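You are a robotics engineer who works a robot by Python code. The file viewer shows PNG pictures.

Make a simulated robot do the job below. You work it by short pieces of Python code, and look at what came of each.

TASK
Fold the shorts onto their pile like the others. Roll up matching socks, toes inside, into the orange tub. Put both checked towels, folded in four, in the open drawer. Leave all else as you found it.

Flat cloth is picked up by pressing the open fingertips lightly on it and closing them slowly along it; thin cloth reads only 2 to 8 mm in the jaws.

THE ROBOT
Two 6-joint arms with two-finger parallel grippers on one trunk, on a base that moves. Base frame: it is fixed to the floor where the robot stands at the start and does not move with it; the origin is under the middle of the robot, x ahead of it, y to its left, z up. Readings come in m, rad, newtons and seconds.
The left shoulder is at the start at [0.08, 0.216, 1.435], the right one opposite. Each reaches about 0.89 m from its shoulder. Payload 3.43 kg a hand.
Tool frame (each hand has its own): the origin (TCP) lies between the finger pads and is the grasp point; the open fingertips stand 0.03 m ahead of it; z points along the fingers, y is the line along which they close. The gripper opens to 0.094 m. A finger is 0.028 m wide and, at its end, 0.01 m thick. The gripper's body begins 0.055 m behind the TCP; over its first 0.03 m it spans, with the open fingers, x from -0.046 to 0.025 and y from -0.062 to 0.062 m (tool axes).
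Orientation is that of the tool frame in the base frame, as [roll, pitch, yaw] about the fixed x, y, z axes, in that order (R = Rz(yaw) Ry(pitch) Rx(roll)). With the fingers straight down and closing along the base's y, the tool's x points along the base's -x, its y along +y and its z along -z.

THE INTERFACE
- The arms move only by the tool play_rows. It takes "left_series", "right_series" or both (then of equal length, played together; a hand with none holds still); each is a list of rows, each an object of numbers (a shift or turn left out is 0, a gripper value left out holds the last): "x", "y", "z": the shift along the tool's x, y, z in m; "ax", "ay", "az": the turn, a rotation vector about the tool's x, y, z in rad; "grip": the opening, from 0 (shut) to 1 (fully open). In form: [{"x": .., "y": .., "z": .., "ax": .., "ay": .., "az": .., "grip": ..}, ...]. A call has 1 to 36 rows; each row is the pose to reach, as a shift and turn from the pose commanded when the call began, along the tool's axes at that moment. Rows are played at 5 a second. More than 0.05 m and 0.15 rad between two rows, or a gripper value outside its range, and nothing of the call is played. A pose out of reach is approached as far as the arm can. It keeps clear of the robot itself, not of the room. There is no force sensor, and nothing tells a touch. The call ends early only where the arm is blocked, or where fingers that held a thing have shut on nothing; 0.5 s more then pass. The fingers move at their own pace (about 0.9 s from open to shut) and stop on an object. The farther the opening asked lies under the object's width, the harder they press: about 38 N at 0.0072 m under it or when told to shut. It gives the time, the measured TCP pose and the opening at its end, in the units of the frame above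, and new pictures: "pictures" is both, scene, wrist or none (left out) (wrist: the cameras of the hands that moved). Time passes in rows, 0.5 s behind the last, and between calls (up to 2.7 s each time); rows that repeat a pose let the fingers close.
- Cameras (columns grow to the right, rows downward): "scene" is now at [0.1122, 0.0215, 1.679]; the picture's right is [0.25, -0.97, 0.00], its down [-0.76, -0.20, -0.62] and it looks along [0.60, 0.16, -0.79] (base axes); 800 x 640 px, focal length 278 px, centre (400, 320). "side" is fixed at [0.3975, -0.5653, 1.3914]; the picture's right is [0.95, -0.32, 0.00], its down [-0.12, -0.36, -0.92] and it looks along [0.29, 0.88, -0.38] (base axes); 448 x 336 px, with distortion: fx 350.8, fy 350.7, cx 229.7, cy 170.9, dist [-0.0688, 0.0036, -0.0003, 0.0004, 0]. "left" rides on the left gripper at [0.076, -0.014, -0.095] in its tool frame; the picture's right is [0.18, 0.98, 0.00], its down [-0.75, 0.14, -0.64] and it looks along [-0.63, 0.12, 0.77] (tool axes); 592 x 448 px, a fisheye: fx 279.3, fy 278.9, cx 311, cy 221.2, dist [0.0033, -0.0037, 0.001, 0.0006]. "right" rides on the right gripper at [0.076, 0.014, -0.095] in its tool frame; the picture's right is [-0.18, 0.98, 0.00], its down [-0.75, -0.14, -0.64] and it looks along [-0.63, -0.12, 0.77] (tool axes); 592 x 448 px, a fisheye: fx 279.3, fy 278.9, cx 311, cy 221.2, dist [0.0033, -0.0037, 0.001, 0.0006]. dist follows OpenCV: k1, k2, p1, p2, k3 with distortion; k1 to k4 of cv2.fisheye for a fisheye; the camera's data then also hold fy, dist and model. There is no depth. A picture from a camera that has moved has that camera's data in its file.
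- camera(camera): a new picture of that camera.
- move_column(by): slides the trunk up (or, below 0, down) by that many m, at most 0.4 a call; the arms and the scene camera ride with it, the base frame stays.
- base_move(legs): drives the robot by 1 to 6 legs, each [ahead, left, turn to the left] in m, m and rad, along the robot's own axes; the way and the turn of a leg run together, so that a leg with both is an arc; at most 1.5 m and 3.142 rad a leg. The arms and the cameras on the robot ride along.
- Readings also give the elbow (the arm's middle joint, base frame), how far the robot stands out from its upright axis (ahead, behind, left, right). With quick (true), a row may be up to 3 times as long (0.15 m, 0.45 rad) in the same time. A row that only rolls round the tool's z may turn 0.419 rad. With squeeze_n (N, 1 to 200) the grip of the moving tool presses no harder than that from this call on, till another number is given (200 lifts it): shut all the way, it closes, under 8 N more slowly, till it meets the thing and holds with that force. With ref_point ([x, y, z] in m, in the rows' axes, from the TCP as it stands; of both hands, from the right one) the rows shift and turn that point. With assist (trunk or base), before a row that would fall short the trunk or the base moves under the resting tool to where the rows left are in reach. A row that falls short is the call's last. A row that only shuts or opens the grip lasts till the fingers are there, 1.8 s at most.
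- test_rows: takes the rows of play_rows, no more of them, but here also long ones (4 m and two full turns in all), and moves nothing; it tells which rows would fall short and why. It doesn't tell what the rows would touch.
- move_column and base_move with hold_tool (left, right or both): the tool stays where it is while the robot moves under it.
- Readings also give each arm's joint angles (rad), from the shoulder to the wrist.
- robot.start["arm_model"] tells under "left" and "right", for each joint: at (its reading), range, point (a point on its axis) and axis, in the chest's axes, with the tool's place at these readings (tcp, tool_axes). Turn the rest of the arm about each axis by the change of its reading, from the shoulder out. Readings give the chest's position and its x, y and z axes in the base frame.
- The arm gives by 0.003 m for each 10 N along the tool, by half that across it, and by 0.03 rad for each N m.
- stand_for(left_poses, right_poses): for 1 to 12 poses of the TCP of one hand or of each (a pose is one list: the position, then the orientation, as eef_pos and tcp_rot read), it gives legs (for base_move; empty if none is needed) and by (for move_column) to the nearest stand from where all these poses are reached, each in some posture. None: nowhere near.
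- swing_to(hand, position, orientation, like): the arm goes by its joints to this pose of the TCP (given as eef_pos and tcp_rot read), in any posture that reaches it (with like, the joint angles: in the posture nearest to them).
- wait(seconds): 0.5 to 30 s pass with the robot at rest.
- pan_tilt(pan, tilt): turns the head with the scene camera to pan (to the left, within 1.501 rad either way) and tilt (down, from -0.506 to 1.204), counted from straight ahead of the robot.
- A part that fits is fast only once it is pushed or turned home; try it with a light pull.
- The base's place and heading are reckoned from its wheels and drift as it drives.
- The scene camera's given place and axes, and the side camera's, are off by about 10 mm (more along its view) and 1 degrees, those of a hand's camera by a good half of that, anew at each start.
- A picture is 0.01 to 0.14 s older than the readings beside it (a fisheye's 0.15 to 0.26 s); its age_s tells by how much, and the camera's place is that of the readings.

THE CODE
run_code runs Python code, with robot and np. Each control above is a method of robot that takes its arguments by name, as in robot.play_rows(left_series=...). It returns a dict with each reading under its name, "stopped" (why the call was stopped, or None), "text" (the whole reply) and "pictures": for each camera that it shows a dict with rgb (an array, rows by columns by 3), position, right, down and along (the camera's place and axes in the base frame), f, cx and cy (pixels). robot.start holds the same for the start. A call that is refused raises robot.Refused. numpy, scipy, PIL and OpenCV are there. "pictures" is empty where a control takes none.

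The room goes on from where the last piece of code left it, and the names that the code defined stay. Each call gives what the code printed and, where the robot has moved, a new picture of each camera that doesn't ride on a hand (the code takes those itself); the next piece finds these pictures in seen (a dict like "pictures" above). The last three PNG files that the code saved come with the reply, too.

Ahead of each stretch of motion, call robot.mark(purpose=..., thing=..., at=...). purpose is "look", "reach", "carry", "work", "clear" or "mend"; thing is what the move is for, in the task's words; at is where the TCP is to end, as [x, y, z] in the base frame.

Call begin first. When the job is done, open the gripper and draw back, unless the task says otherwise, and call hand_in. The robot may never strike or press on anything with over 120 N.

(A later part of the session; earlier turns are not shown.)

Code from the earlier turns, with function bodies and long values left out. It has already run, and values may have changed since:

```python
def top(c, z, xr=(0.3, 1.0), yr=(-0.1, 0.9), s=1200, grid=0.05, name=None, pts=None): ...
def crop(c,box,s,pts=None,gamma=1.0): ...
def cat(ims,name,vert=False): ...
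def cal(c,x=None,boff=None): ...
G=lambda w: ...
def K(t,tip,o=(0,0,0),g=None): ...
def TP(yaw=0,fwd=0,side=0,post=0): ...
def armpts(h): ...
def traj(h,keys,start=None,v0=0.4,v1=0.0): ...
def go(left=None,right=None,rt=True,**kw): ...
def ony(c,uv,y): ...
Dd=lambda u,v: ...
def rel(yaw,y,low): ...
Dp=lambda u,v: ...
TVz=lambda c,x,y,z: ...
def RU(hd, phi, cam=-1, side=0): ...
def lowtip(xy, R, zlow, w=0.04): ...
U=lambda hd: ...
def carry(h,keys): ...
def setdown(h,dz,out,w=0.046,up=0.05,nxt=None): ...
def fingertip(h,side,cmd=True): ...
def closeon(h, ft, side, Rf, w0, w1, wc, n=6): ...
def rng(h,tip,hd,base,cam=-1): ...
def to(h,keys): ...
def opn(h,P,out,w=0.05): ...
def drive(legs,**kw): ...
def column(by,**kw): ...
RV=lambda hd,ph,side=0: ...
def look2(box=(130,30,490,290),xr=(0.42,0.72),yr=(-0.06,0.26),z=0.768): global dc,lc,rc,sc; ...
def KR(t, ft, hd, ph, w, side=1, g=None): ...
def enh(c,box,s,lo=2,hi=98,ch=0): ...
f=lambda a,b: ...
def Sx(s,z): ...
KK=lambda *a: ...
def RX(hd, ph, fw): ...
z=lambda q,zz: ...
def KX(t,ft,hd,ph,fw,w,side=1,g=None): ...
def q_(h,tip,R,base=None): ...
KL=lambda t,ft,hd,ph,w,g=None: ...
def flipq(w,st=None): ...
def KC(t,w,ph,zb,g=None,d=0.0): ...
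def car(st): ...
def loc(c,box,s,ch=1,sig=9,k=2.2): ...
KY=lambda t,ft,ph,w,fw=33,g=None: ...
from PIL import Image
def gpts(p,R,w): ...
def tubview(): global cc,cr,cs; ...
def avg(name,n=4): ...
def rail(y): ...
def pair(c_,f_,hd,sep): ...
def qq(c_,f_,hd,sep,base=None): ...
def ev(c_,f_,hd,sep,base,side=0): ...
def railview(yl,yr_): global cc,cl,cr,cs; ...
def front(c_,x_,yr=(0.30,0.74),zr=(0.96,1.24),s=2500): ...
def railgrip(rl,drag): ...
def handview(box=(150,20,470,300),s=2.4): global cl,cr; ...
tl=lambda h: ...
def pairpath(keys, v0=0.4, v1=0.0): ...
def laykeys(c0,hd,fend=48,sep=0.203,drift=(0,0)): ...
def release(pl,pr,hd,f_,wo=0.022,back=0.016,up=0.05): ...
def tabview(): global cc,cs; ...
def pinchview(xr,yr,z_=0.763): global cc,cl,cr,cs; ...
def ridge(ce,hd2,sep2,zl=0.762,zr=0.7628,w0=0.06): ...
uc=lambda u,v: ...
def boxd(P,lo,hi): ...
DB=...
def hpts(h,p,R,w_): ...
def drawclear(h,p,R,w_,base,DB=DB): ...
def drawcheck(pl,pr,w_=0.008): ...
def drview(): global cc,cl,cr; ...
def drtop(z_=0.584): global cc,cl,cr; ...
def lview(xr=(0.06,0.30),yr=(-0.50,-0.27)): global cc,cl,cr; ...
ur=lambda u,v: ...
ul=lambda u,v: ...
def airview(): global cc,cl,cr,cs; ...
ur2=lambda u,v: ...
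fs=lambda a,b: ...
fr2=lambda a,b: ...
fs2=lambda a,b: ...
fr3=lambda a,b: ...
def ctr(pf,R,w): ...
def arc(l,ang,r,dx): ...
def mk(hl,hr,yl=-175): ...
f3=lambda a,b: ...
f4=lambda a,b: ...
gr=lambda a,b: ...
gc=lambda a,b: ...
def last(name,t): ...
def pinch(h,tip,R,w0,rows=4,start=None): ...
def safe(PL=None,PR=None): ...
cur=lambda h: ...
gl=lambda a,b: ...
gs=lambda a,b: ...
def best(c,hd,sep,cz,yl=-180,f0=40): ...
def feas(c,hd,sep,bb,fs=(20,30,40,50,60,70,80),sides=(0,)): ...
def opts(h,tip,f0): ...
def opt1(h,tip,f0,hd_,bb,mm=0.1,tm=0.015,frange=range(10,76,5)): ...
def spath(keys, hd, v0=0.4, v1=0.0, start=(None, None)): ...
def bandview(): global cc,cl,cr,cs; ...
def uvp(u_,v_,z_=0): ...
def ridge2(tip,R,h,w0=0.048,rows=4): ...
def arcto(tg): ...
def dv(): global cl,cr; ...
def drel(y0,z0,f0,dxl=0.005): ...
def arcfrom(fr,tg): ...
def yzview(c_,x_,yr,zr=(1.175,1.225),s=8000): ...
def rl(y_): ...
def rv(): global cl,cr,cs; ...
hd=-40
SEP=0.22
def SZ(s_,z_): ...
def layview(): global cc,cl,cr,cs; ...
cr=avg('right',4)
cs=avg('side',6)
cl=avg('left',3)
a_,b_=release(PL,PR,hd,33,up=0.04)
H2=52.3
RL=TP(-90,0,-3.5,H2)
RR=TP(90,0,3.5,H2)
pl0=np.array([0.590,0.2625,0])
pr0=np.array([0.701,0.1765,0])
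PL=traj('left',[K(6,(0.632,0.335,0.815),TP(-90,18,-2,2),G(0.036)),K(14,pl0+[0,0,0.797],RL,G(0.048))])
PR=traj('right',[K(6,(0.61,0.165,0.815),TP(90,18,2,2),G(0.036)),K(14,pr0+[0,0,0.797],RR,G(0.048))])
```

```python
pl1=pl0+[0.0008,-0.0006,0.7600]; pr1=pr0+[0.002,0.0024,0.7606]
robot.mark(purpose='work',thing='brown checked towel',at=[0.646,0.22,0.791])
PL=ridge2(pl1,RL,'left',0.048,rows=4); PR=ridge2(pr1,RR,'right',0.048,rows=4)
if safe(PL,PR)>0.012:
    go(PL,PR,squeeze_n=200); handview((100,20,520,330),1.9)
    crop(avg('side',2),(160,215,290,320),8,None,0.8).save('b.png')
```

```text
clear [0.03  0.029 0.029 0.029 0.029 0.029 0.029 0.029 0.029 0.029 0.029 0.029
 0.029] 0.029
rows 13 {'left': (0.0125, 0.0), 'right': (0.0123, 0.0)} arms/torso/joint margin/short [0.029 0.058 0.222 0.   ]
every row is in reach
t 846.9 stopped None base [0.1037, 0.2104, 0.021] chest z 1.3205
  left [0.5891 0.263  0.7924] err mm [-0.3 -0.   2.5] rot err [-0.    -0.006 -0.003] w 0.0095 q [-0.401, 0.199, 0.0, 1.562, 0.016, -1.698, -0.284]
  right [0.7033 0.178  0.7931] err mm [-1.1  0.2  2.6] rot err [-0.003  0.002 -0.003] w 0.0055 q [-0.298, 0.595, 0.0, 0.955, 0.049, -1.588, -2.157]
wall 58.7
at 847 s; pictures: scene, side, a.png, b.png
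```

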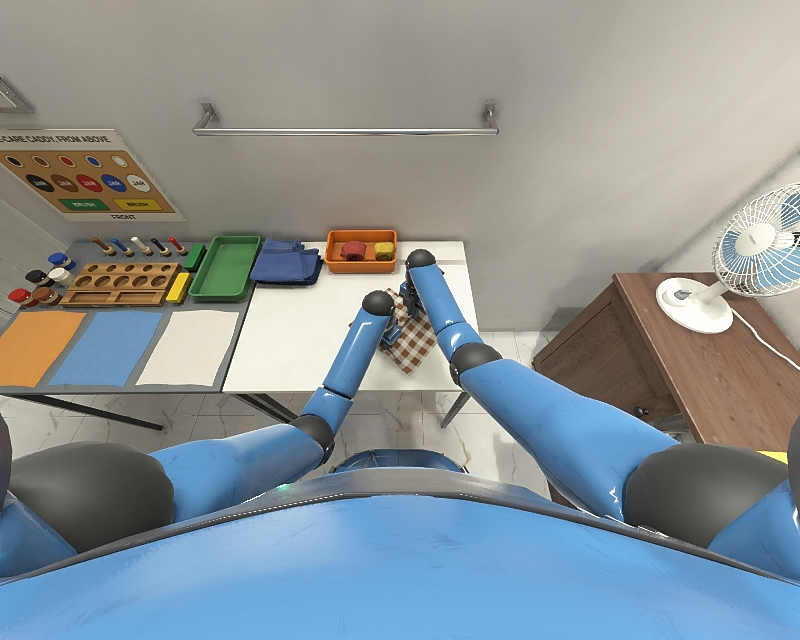

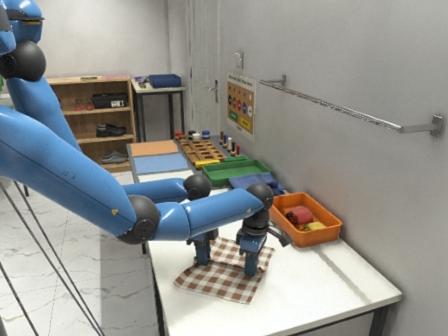

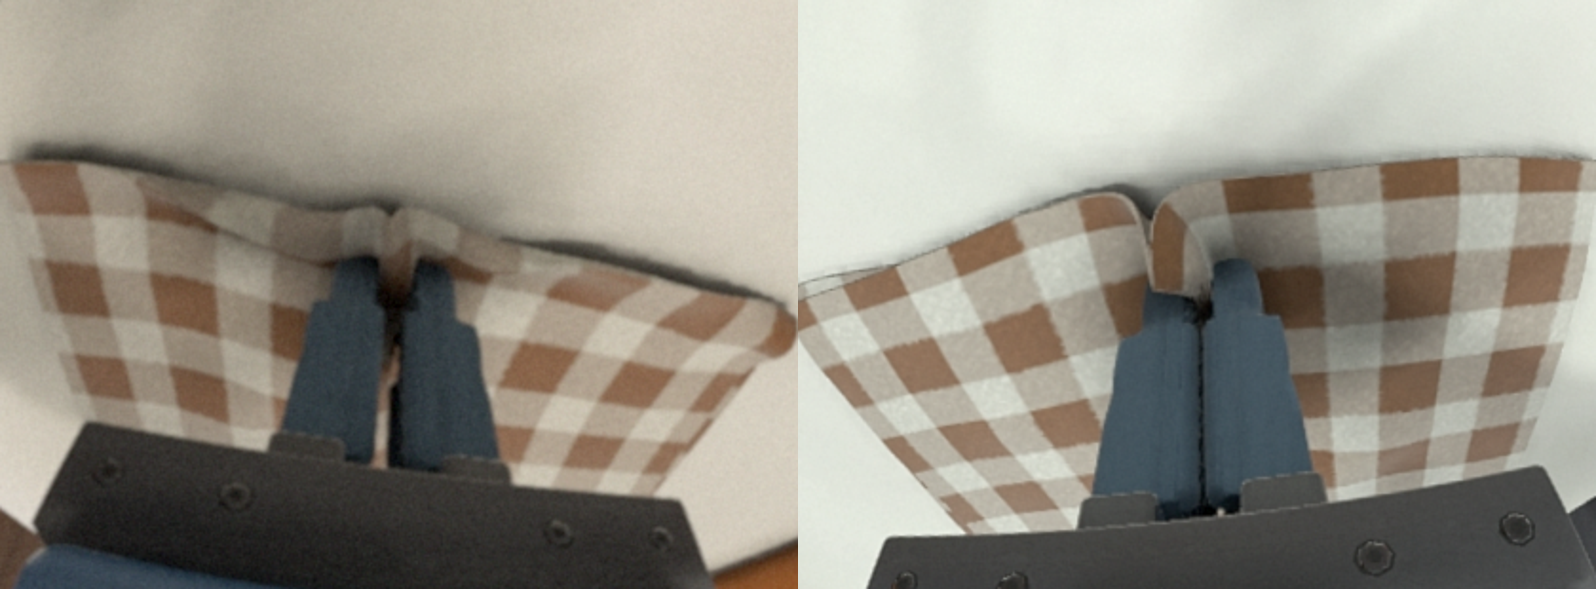

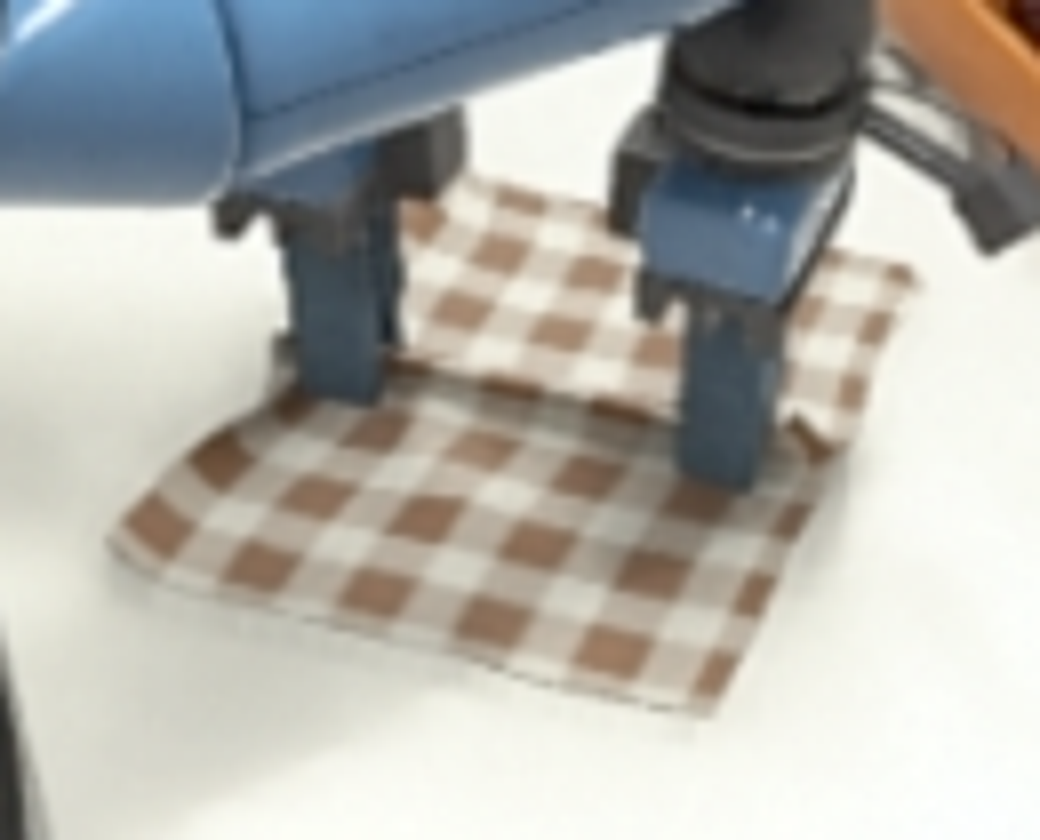

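```python
robot.mark(purpose='carry',thing='brown checked towel',at=[0.646,0.22,0.855])
PL=traj('left',[K(6,pl1+[0.0005,0,0.064],RL,0.0)],v1=0.3); PR=traj('right',[K(6,pr1+[-0.0005,0,0.0634],RR,0.0)],v1=0.3)
go(PL,PR); cr=avg('right',2); cl=avg('left',2)
cat([crop(cl,(100,20,520,330),1.9,None,0.7),crop(cr,(100,20,520,330),1.9,None,0.7)],'a.png')
crop(avg('side',2),(160,205,290,320),8,None,0.8).save('b.png')
```

```text
rows 6 {'left': (0.0138, 0.0), 'right': (0.0137, 0.0)} arms/torso/joint margin/short [0.028 0.059 0.12  0.   ]
every row is in reach
t 848.6 stopped None base [0.1037, 0.2104, 0.021] chest z 1.3205
  left [0.5891 0.2635 0.8547] err mm [-0.8  0.5  0.8] rot err [ 0.    -0.005 -0.003] w 0.008 q [-0.401, 0.227, 0.0, 1.724, 0.016, -1.888, -0.281]
  right [0.7034 0.1782 0.8551] err mm [-0.5  0.4  1.2] rot err [-0.003  0.005 -0.003] w 0.0043 q [-0.298, 0.586, 0.0, 1.166, 0.051, -1.791, -2.147]
wall 7.1
at 849 s; pictures: scene, side, a.png, b.png
```

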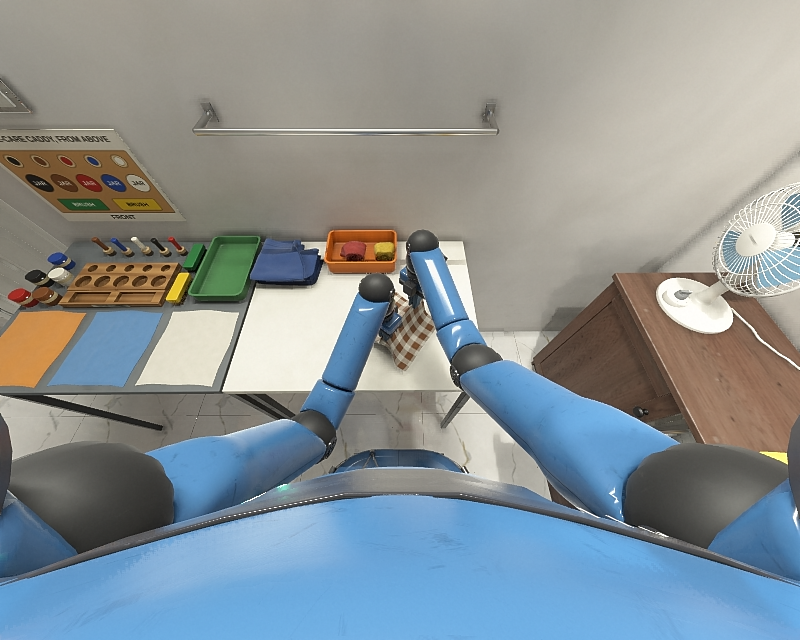

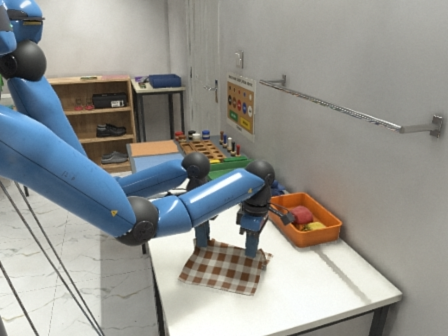

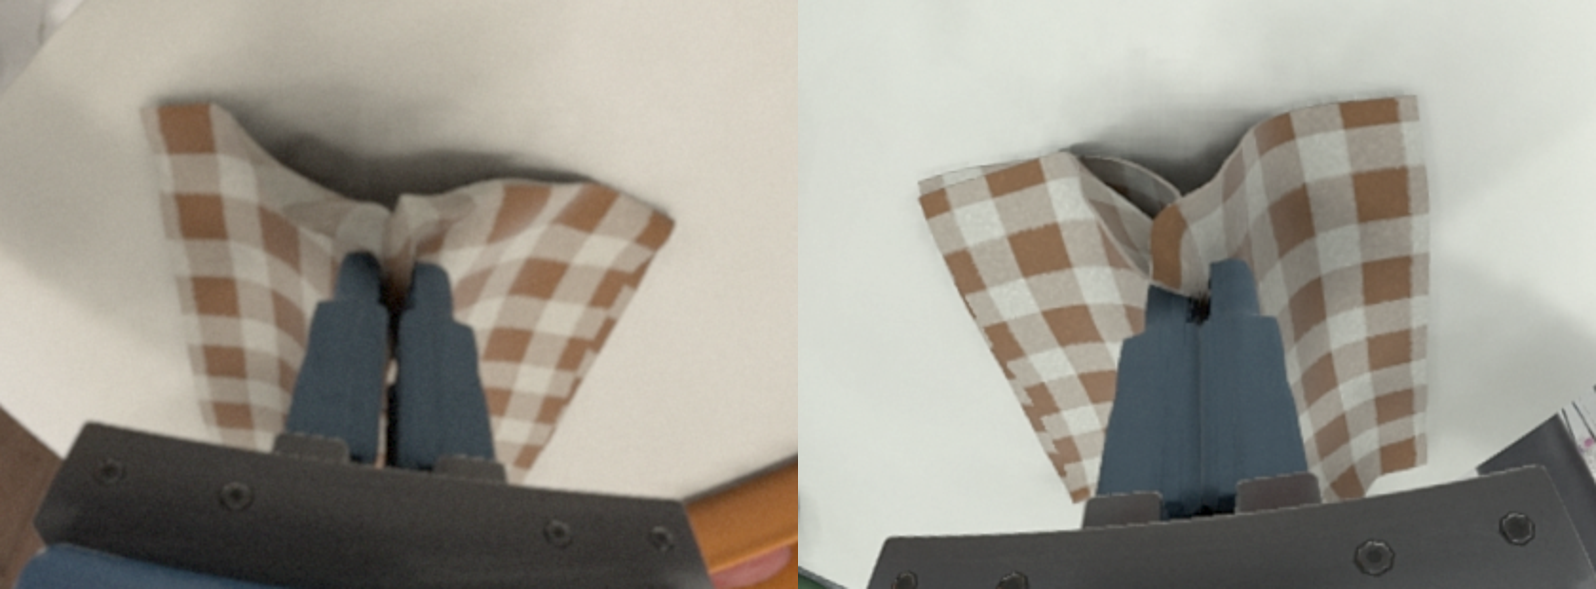

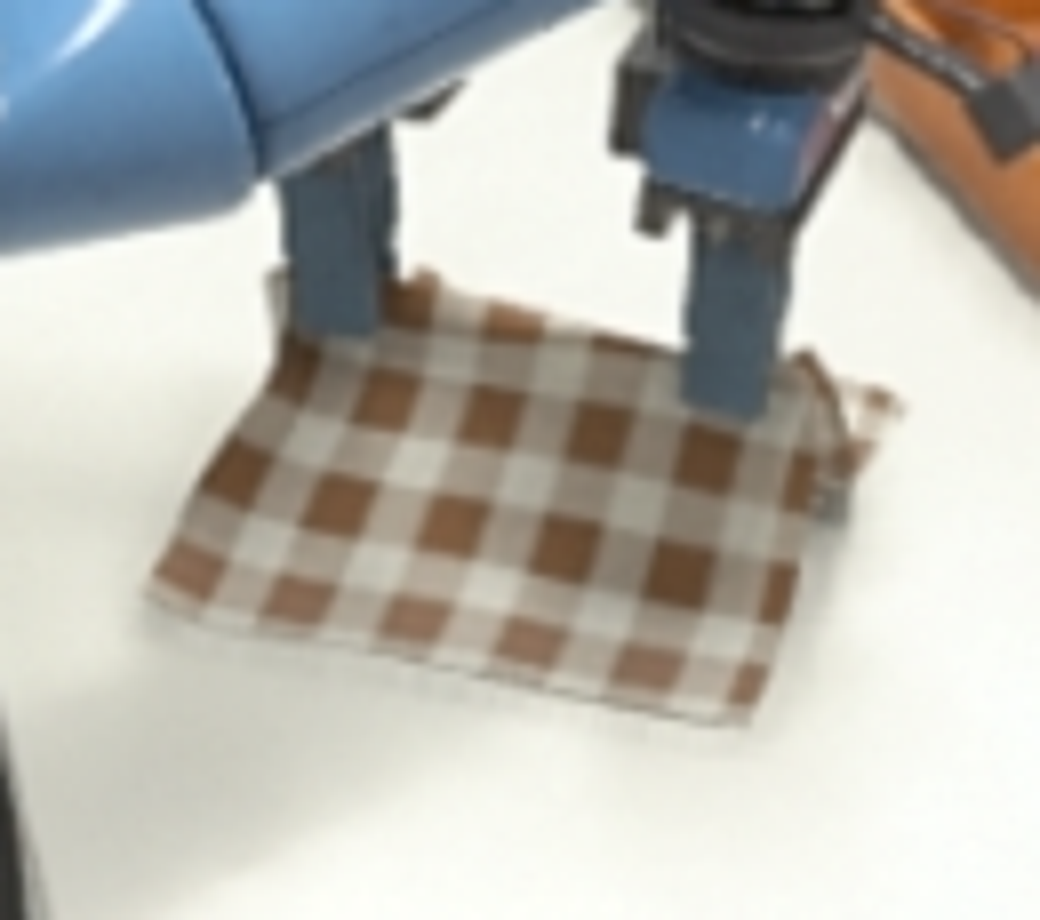

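```python
SP=0.141
robot.mark(purpose='carry',thing='brown checked towel',at=[0.64,0.235,0.98])
PL,PR=pairpath([(4,(0.657,0.218,0.875),14,43,SP,0.0),(8,(0.661,0.222,0.918),26,24,SP,0.0),(15,(0.655,0.232,0.96),34,1,SP,0.0)],v0=0.6)
if safe(PL,PR)>0.012:
    go(PL,PR); cr=avg('right',3); cl=avg('left',3); cs=avg('side',3); cc=avg('scene',2)
    cat([crop(cl,(150,20,390,270),3.2,None,0.6),crop(cr,(240,20,480,270),3.2,None,0.6)],'a.png')
    cat([crop(cs,(195,195,270,290),8,None,0.7),crop(cc,(365,270,445,340),10,None,0.7)],'b.png')
```

```text
clear [0.025 0.022 0.019 0.017 0.018 0.022 0.027 0.03  0.03  0.03  0.03  0.03
 0.03  0.031 0.031] 0.031
rows 15 {'left': (0.0145, 0.109), 'right': (0.0147, 0.108)} arms/torso/joint margin/short [0.017 0.053 0.032 0.   ]
every row is in reach
t 852.0 stopped None base [0.1037, 0.2104, 0.021] chest z 1.3205
  left [0.6367 0.3023 0.9855] err mm [-0.3  0.1  0.6] rot err [ 0.    -0.     0.002] w 0.008 q [-0.382, 0.183, 0.0, 2.119, -0.209, -1.738, -1.29]
  right [0.6387 0.1619 0.986 ] err mm [-0.8  0.7  1.1] rot err [-0.     0.005  0.   ] w 0.004 q [-0.433, 0.202, 0.0, 2.098, -0.243, -1.751, -1.243]
wall 17.2
at 853 s; pictures: scene, side, a.png, b.png
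```

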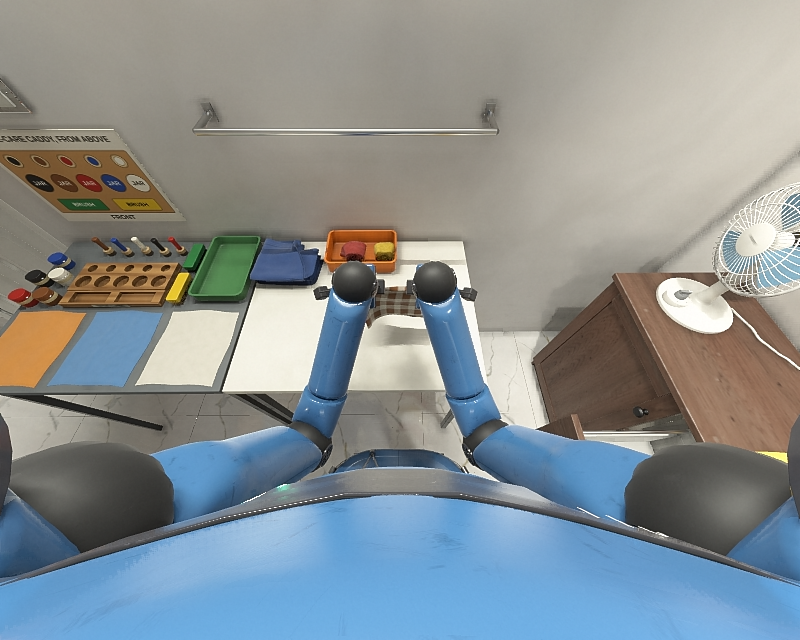

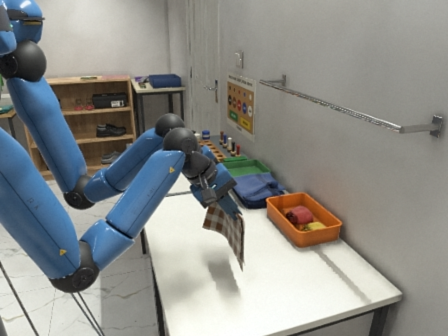

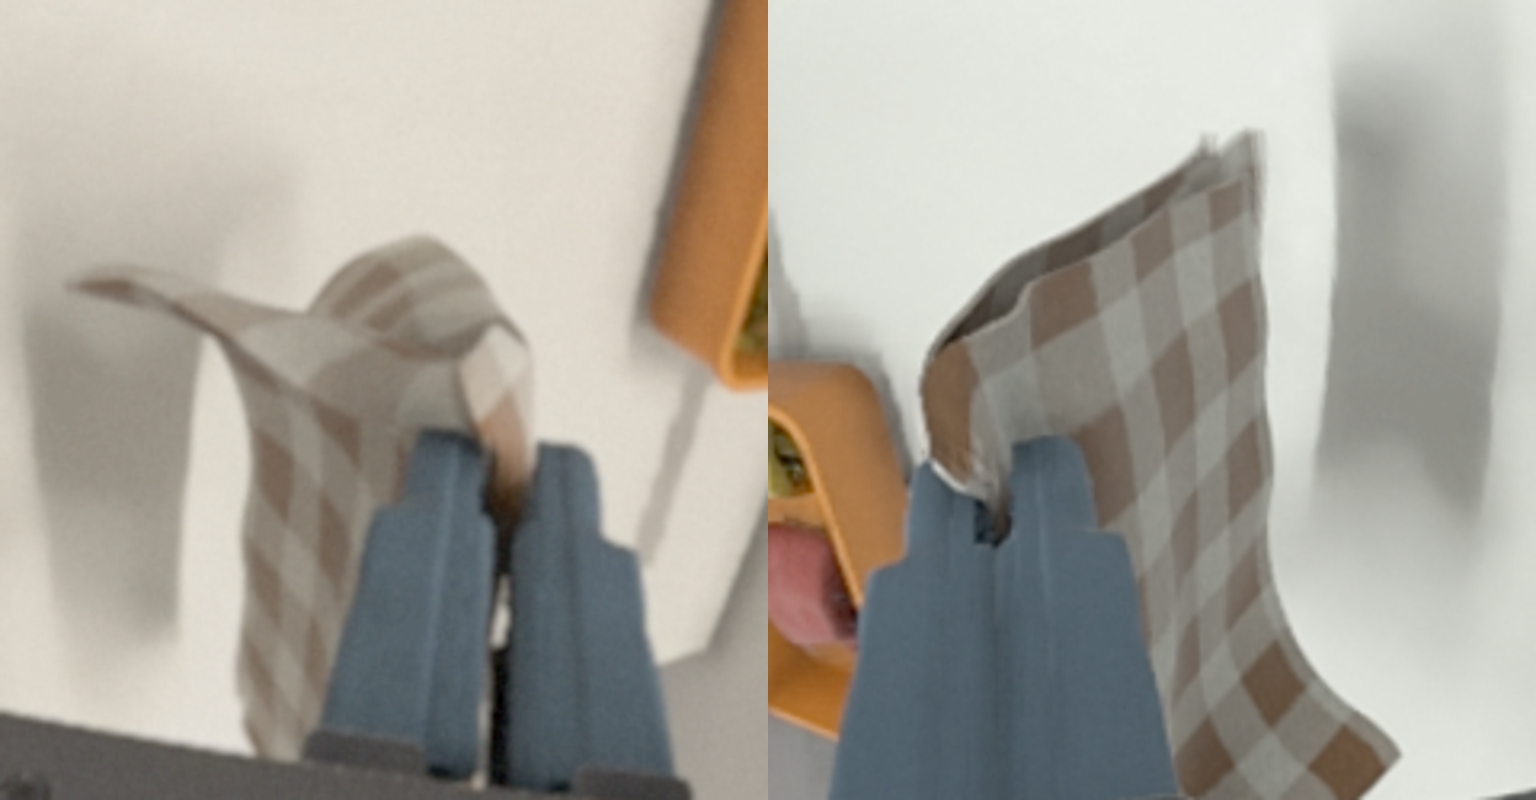

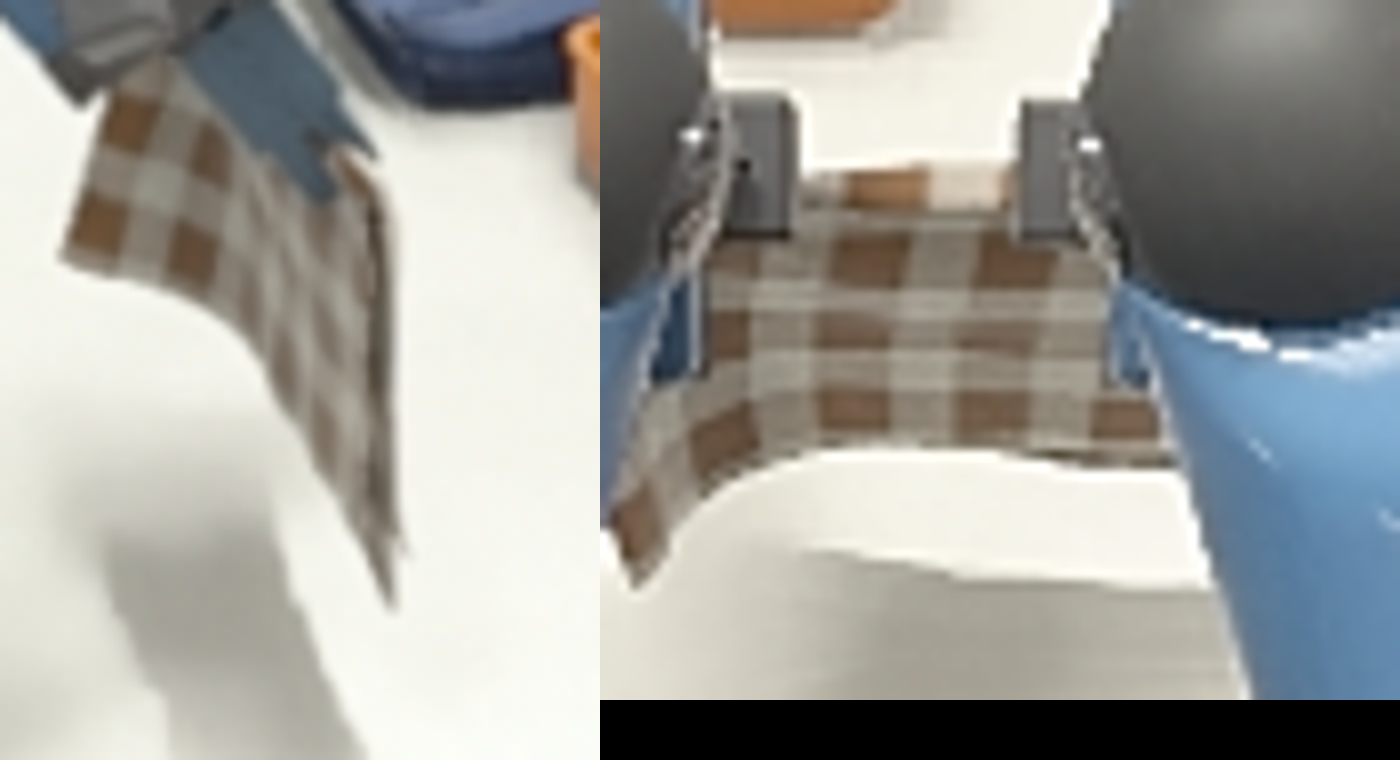

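```python
leg=arcto((0.102,0.136,-1.555)); print(leg)
robot.mark(purpose='carry',thing='brown checked towel',at=[0.125,-0.40,0.985])
drive([leg])
def drcheck():
    global cc
    cc=avg('scene',3); ims=[]
    top(cal(cc),0.776,(-0.12,0.42),(-0.30,-0.22),s=1800,name='t.png',grid=0.02); ims.append(Image.open('t.png').copy())
    top(cal(cc),0.80,(-0.12,0.42),(-0.60,-0.50),s=1800,name='t.png',grid=0.02); ims.append(Image.open('t.png').copy())
    top(cal(cc),0.586,(-0.12,0.42),(-0.62,-0.28),s=1800,name='t.png',grid=0.02); ims.append(Image.open('t.png').copy())
    cat(ims,'a.png')
drcheck()
```

```text
[0.05602909907006452, -0.06085245630048393, -1.5759999999999998]
[] None
t 857.0 stopped None base [0.1034, 0.1359, -1.564] chest z 1.3205
  left [ 0.1888 -0.3958  0.9855] err mm [0. 0. 0.] rot err [0. 0. 0.] w 0.0032 q [-0.384, 0.183, 0.0, 2.119, -0.209, -1.738, -1.288]
  right [ 0.0485 -0.3952  0.9856] err mm [0. 0. 0.] rot err [0. 0. 0.] w 0.0037 q [-0.431, 0.201, 0.0, 2.096, -0.241, -1.749, -1.243]
at 857 s; pictures: scene, side, t.png, a.png
```

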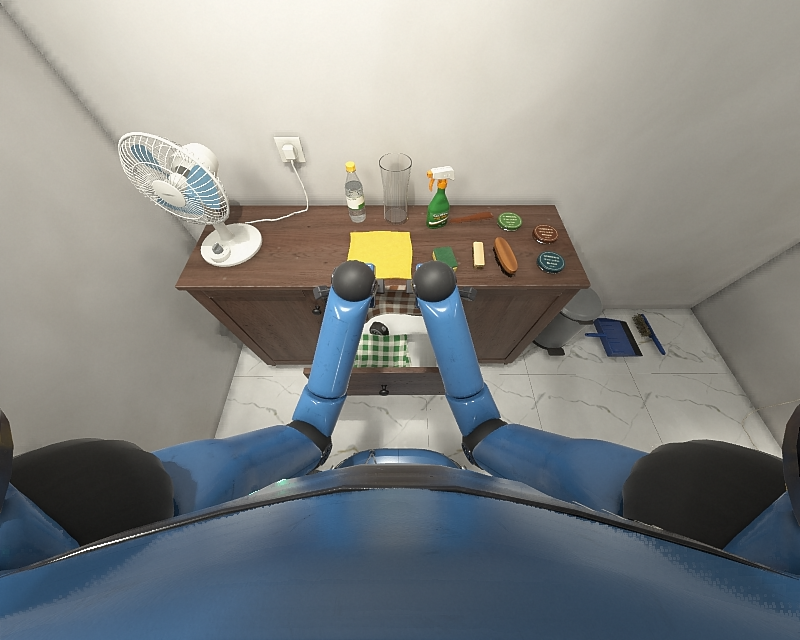

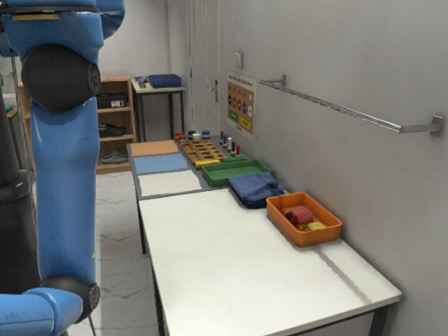

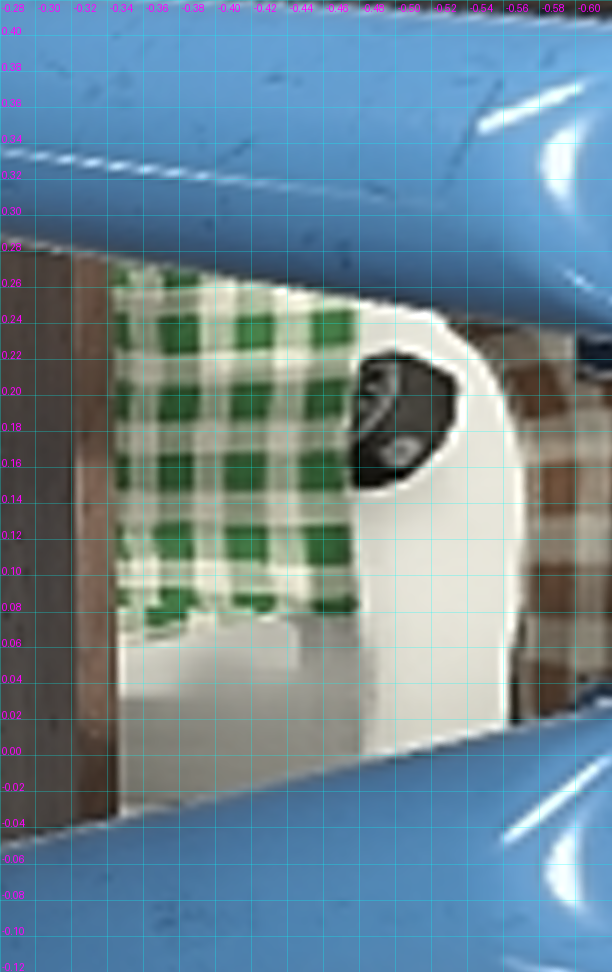

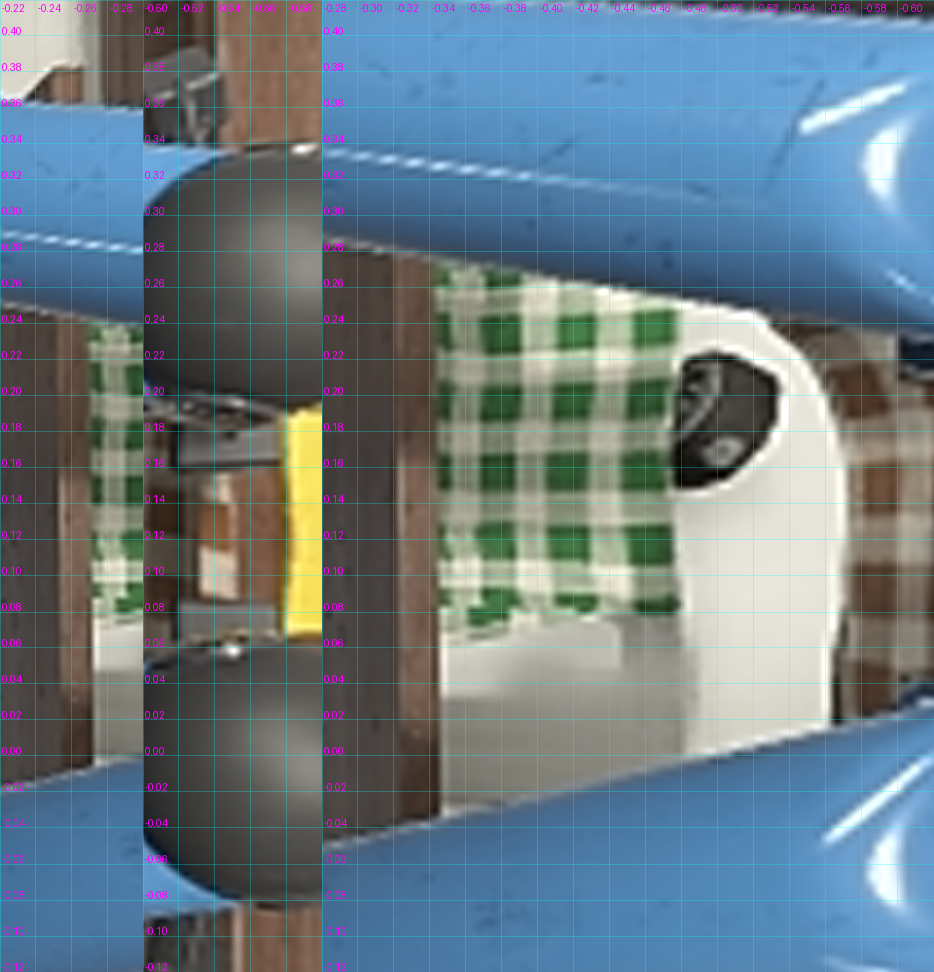

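```python
DB0=dict(DB)
for k in DB0: DB[k]=(tuple(np.array(DB0[k][0])+[0.013,0,0]),tuple(np.array(DB0[k][1])+[0.013,0,0]))
XC=0.167; HD=-89.3
def dpath(keys,v0=0.4,v1=0.0,sd=3.5,sep=None,start=(None,None)):
    ks={'left':[],'right':[]}; sep=sep or SP
    for k in keys:
        t,y_,z_,f_=k[:4]; g=k[4] if len(k)>4 else 0.0
        P_=pair((XC,y_,z_),f_,HD,sep)
        for h in ks: ks[h].append(K(t,P_[h][0],TP(-90 if h=='left' else 90,f_,sd,HD),g))
    return traj('left',ks['left'],v0=v0,v1=v1,start=start[0]),traj('right',ks['right'],v0=v0,v1=v1,start=start[1])
robot.mark(purpose='carry',thing='brown checked towel',at=[XC,-0.325,0.775])
drive([[0.088,0.006,-0.004]])
PL,PR=dpath([(9,-0.387,0.908,25)])
if safe(PL,PR)>0.012:
    go(PL,PR); column(-0.06)
    PL,PR=dpath([(5,-0.352,0.785,8),(9,-0.326,0.742,-2)])
    drawcheck(PL,PR)
    if safe(PL,PR)>0.012: go(PL,PR); drview()
```

```text
[] None
t 858.9 stopped None base [0.1141, 0.0478, -1.572] chest z 1.3206
  left [ 0.1927 -0.4813  0.9867] err mm [0. 0. 0.] rot err [0. 0. 0.] w 0.0032 q [-0.384, 0.183, 0.0, 2.119, -0.209, -1.738, -1.288]
  right [ 0.0525 -0.4803  0.9866] err mm [0. 0. 0.] rot err [0. 0. 0.] w 0.0037 q [-0.431, 0.201, 0.0, 2.096, -0.241, -1.749, -1.243]
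clear [0.03  0.03  0.03  0.031 0.031 0.031 0.031 0.031 0.031] 0.031
rows 9 {'left': (0.0197, 0.027), 'right': (0.0193, 0.026)} arms/torso/joint margin/short [0.03  0.024 0.176 0.   ]
every row is in reach
t 861.3 stopped None base [0.1141, 0.0478, -1.572] chest z 1.3205
  left [ 0.2357 -0.375   0.9344] err mm [ 0.  -1.5 -0.7] rot err [-0.     0.003 -0.002] w 0.0032 q [-0.389, -0.093, 0.0, 2.318, -0.222, -1.831, -1.285]
  right [ 0.0953 -0.3764  0.9341] err mm [ 0.6 -1.2 -1. ] rot err [ 0.002  0.002 -0.002] w 0.0037 q [-0.621, 0.014, 0.0, 2.201, -0.204, -1.817, -1.037]
wall 11.7
[] None
t 862.6 stopped None base [0.1141, 0.0478, -1.572] chest z 1.2608
  left [ 0.2355 -0.375   0.8748] err mm [0. 0. 0.] rot err [0. 0. 0.] w 0.0032 q [-0.389, -0.093, 0.0, 2.318, -0.222, -1.831, -1.285]
  right [ 0.095  -0.3767  0.8749] err mm [0. 0. 0.] rot err [0. 0. 0.] w 0.0037 q [-0.62, 0.014, 0.0, 2.203, -0.204, -1.817, -1.038]
{'panel': 0.036, 'front': 0.057, 'rsid': 0.113, 'lsid': 0.088, 'top': 0.154, 'tape': 0.155, 'tape2': 0.17}
clear [0.031 0.031 0.031 0.031 0.031 0.031 0.031 0.031 0.031] 0.031
rows 9 {'left': (0.0157, 0.069), 'right': (0.0157, 0.069)} arms/torso/joint margin/short [0.031 0.024 0.017 0.   ]
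every row is in reach
t 865.0 stopped None base [0.1141, 0.0478, -1.572] chest z 1.2608
  left [ 0.2357 -0.3257  0.7714] err mm [ 0.   0.5 -0.5] rot err [ 0.004 -0.004  0.   ] w 0.0032 q [-0.34, -0.072, 0.0, 2.009, -0.052, -1.995, -1.237]
  right [ 0.095  -0.3275  0.772 ] err mm [0.3 0.4 0.1] rot err [-0.001 -0.005 -0.006] w 0.0037 q [-0.545, 0.019, 0.0, 1.913, 0.079, -1.925, -1.007]
wall 12.2
at 865 s; pictures: scene, side, a.png, b.png
```

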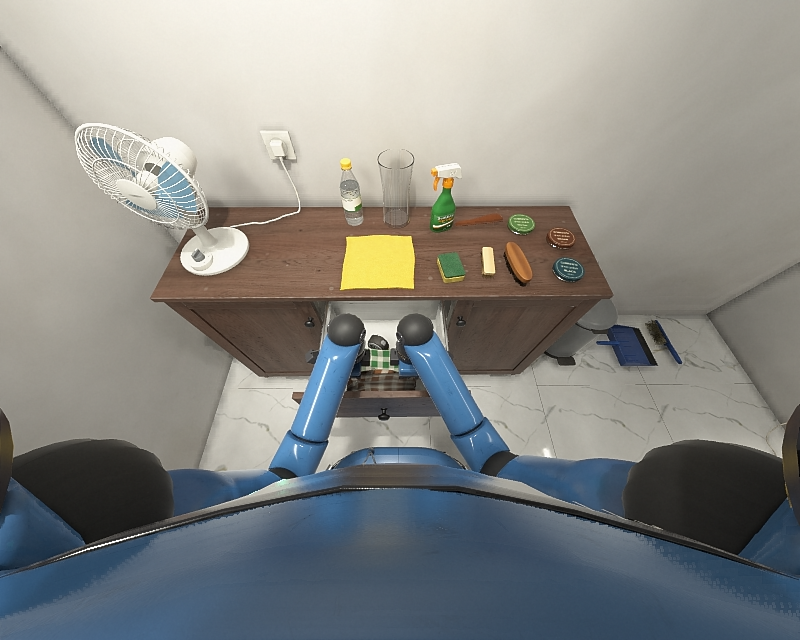

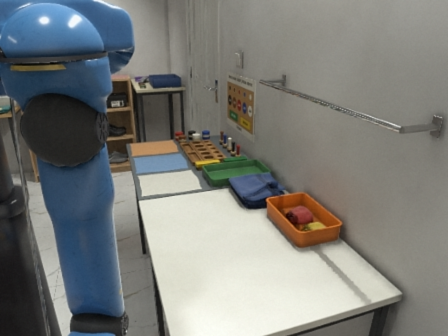

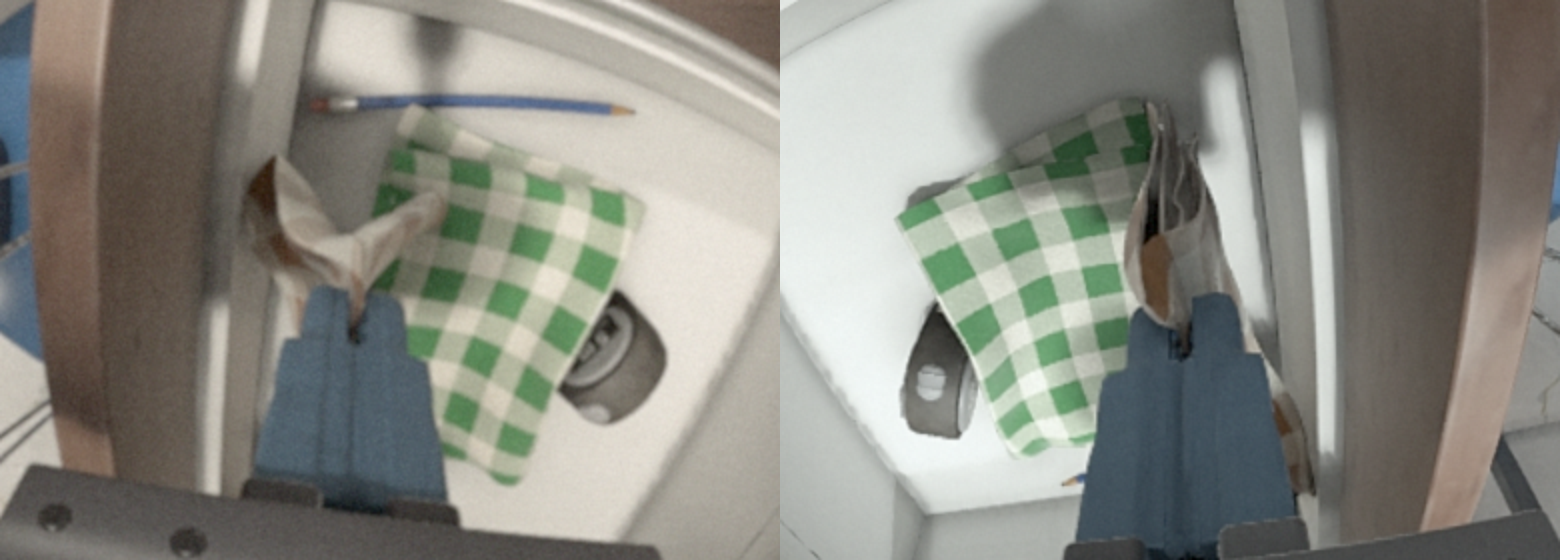

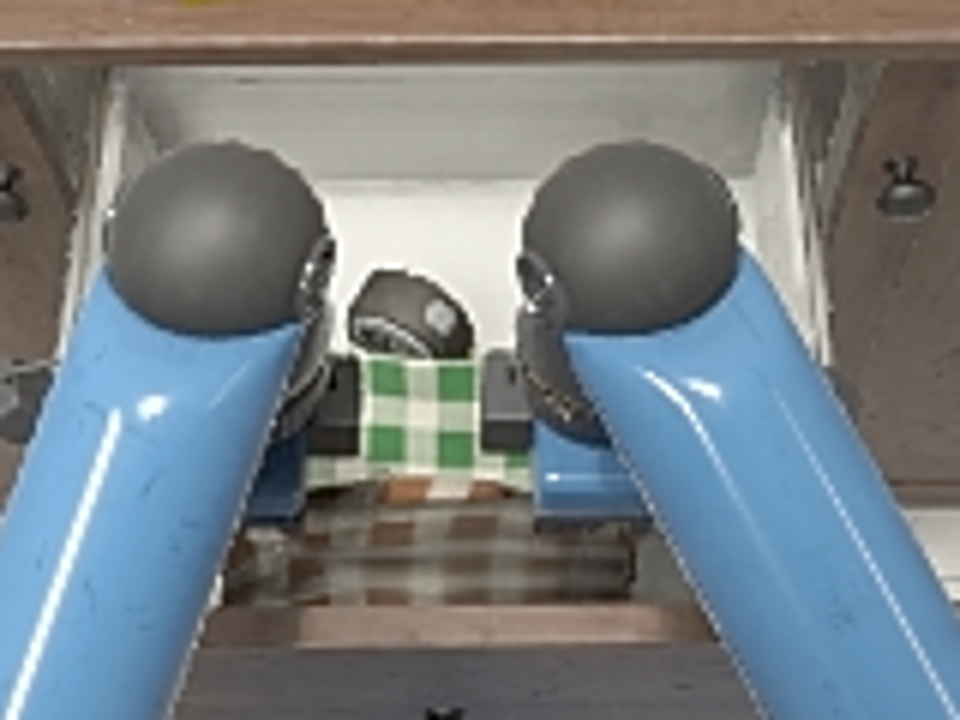

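```python
def dpath(keys,v0=0.4,v1=0.0,sep=None,start=(None,None)):
    ks={'left':[],'right':[]}; sep=sep or SP
    for k in keys:
        t,y_,z_,f_,sd=k[:5]; g=k[5] if len(k)>5 else 0.0
        P_=pair((XC,y_,z_),f_,HD,sep)
        for h in ks: ks[h].append(K(t,P_[h][0],TP(-90 if h=='left' else 90,f_,sd,HD),g))
    return traj('left',ks['left'],v0=v0,v1=v1,start=start[0]),traj('right',ks['right'],v0=v0,v1=v1,start=start[1])
PL,PR=dpath([(3,-0.312,0.726,-5,0.5),(6,-0.302,0.714,-9.3,-0.5)])
drawcheck(PL,PR)
if safe(PL,PR)>0.012:
    go(PL,PR); cl=avg('left',2); cr=avg('right',2)
    cat([crop(cl,(220,40,400,200),4.5,None,0.6),crop(cr,(230,20,400,200),4,None,0.6)],'a.png')
```

```text
{'panel': 0.015, 'front': 0.026, 'rsid': 0.108, 'lsid': 0.086, 'top': 0.158, 'tape': 0.155, 'tape2': 0.171}
clear [0.031 0.031 0.031 0.031 0.031 0.031] 0.031
rows 6 {'left': (0.0079, 0.032), 'right': (0.0079, 0.032)} arms/torso/joint margin/short [0.031 0.026 0.015 0.   ]
every row is in reach
t 867.2 stopped None base [0.1141, 0.0478, -1.572] chest z 1.2608
  left [ 0.2381 -0.3059  0.7433] err mm [ 0.3  0.1 -0.3] rot err [0.005 0.    0.002] w 0.0032 q [-0.281, -0.087, 0.0, 1.929, 0.063, -1.997, -1.257]
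  right [ 0.0975 -0.3075  0.7436] err mm [ 0.7  0.2 -0. ] rot err [ 0.001 -0.004 -0.007] w 0.0037 q [-0.576, 0.042, 0.0, 1.787, 0.091, -1.969, -0.97]
wall 10.4
at 867 s; pictures: scene, side, a.png
```

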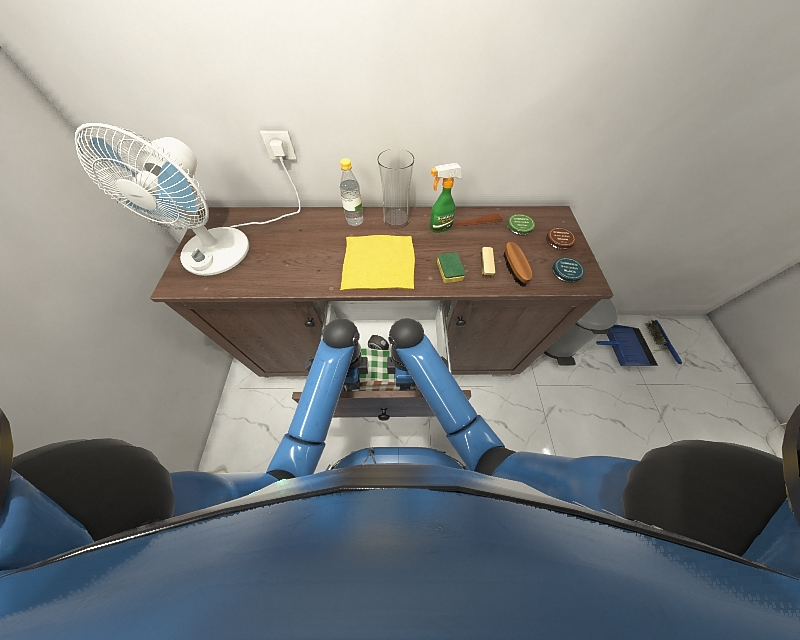

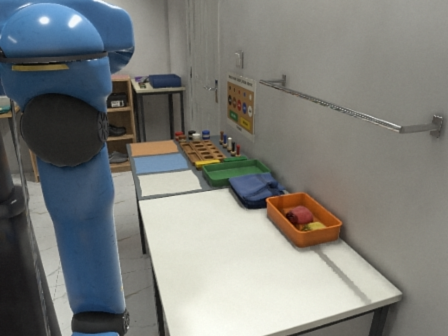

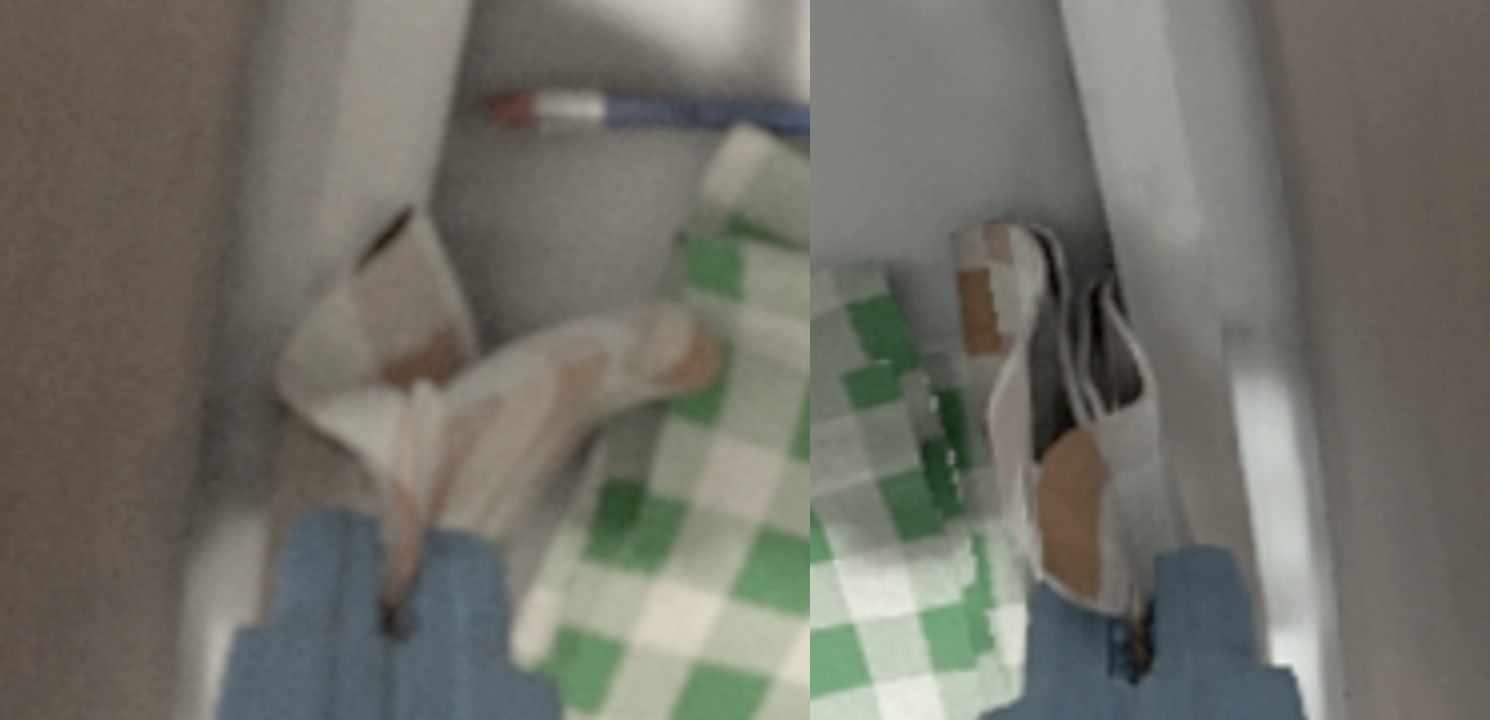

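```python
robot.mark(purpose='mend',thing='brown checked towel',at=[XC,-0.306,0.764])
column(0.02)
cl=avg('left',3); cr=avg('right',3)
cat([crop(cl,(220,40,400,200),4.5,None,0.6),crop(cr,(230,20,400,200),4,None,0.6)],'a.png'); ims=[]
for c_,xr in((cl,(0.19,0.31)),(cr,(0.02,0.14))):
    top(cal(c_),0.59,xr,(-0.38,-0.26),s=6000,name='t.png',grid=0.02); ims.append(Image.open('t.png').copy())
cat(ims,'b.png')
```

```text
[] None
t 868.4 stopped None base [0.1141, 0.0479, -1.572] chest z 1.2807
  left [ 0.2379 -0.306   0.7629] err mm [0. 0. 0.] rot err [0. 0. 0.] w 0.0032 q [-0.281, -0.087, 0.0, 1.927, 0.061, -1.995, -1.257]
  right [ 0.0969 -0.3081  0.763 ] err mm [0. 0. 0.] rot err [0. 0. 0.] w 0.0037 q [-0.572, 0.042, 0.0, 1.785, 0.091, -1.967, -0.974]
at 869 s; pictures: scene, side, a.png, t.png, b.png
```

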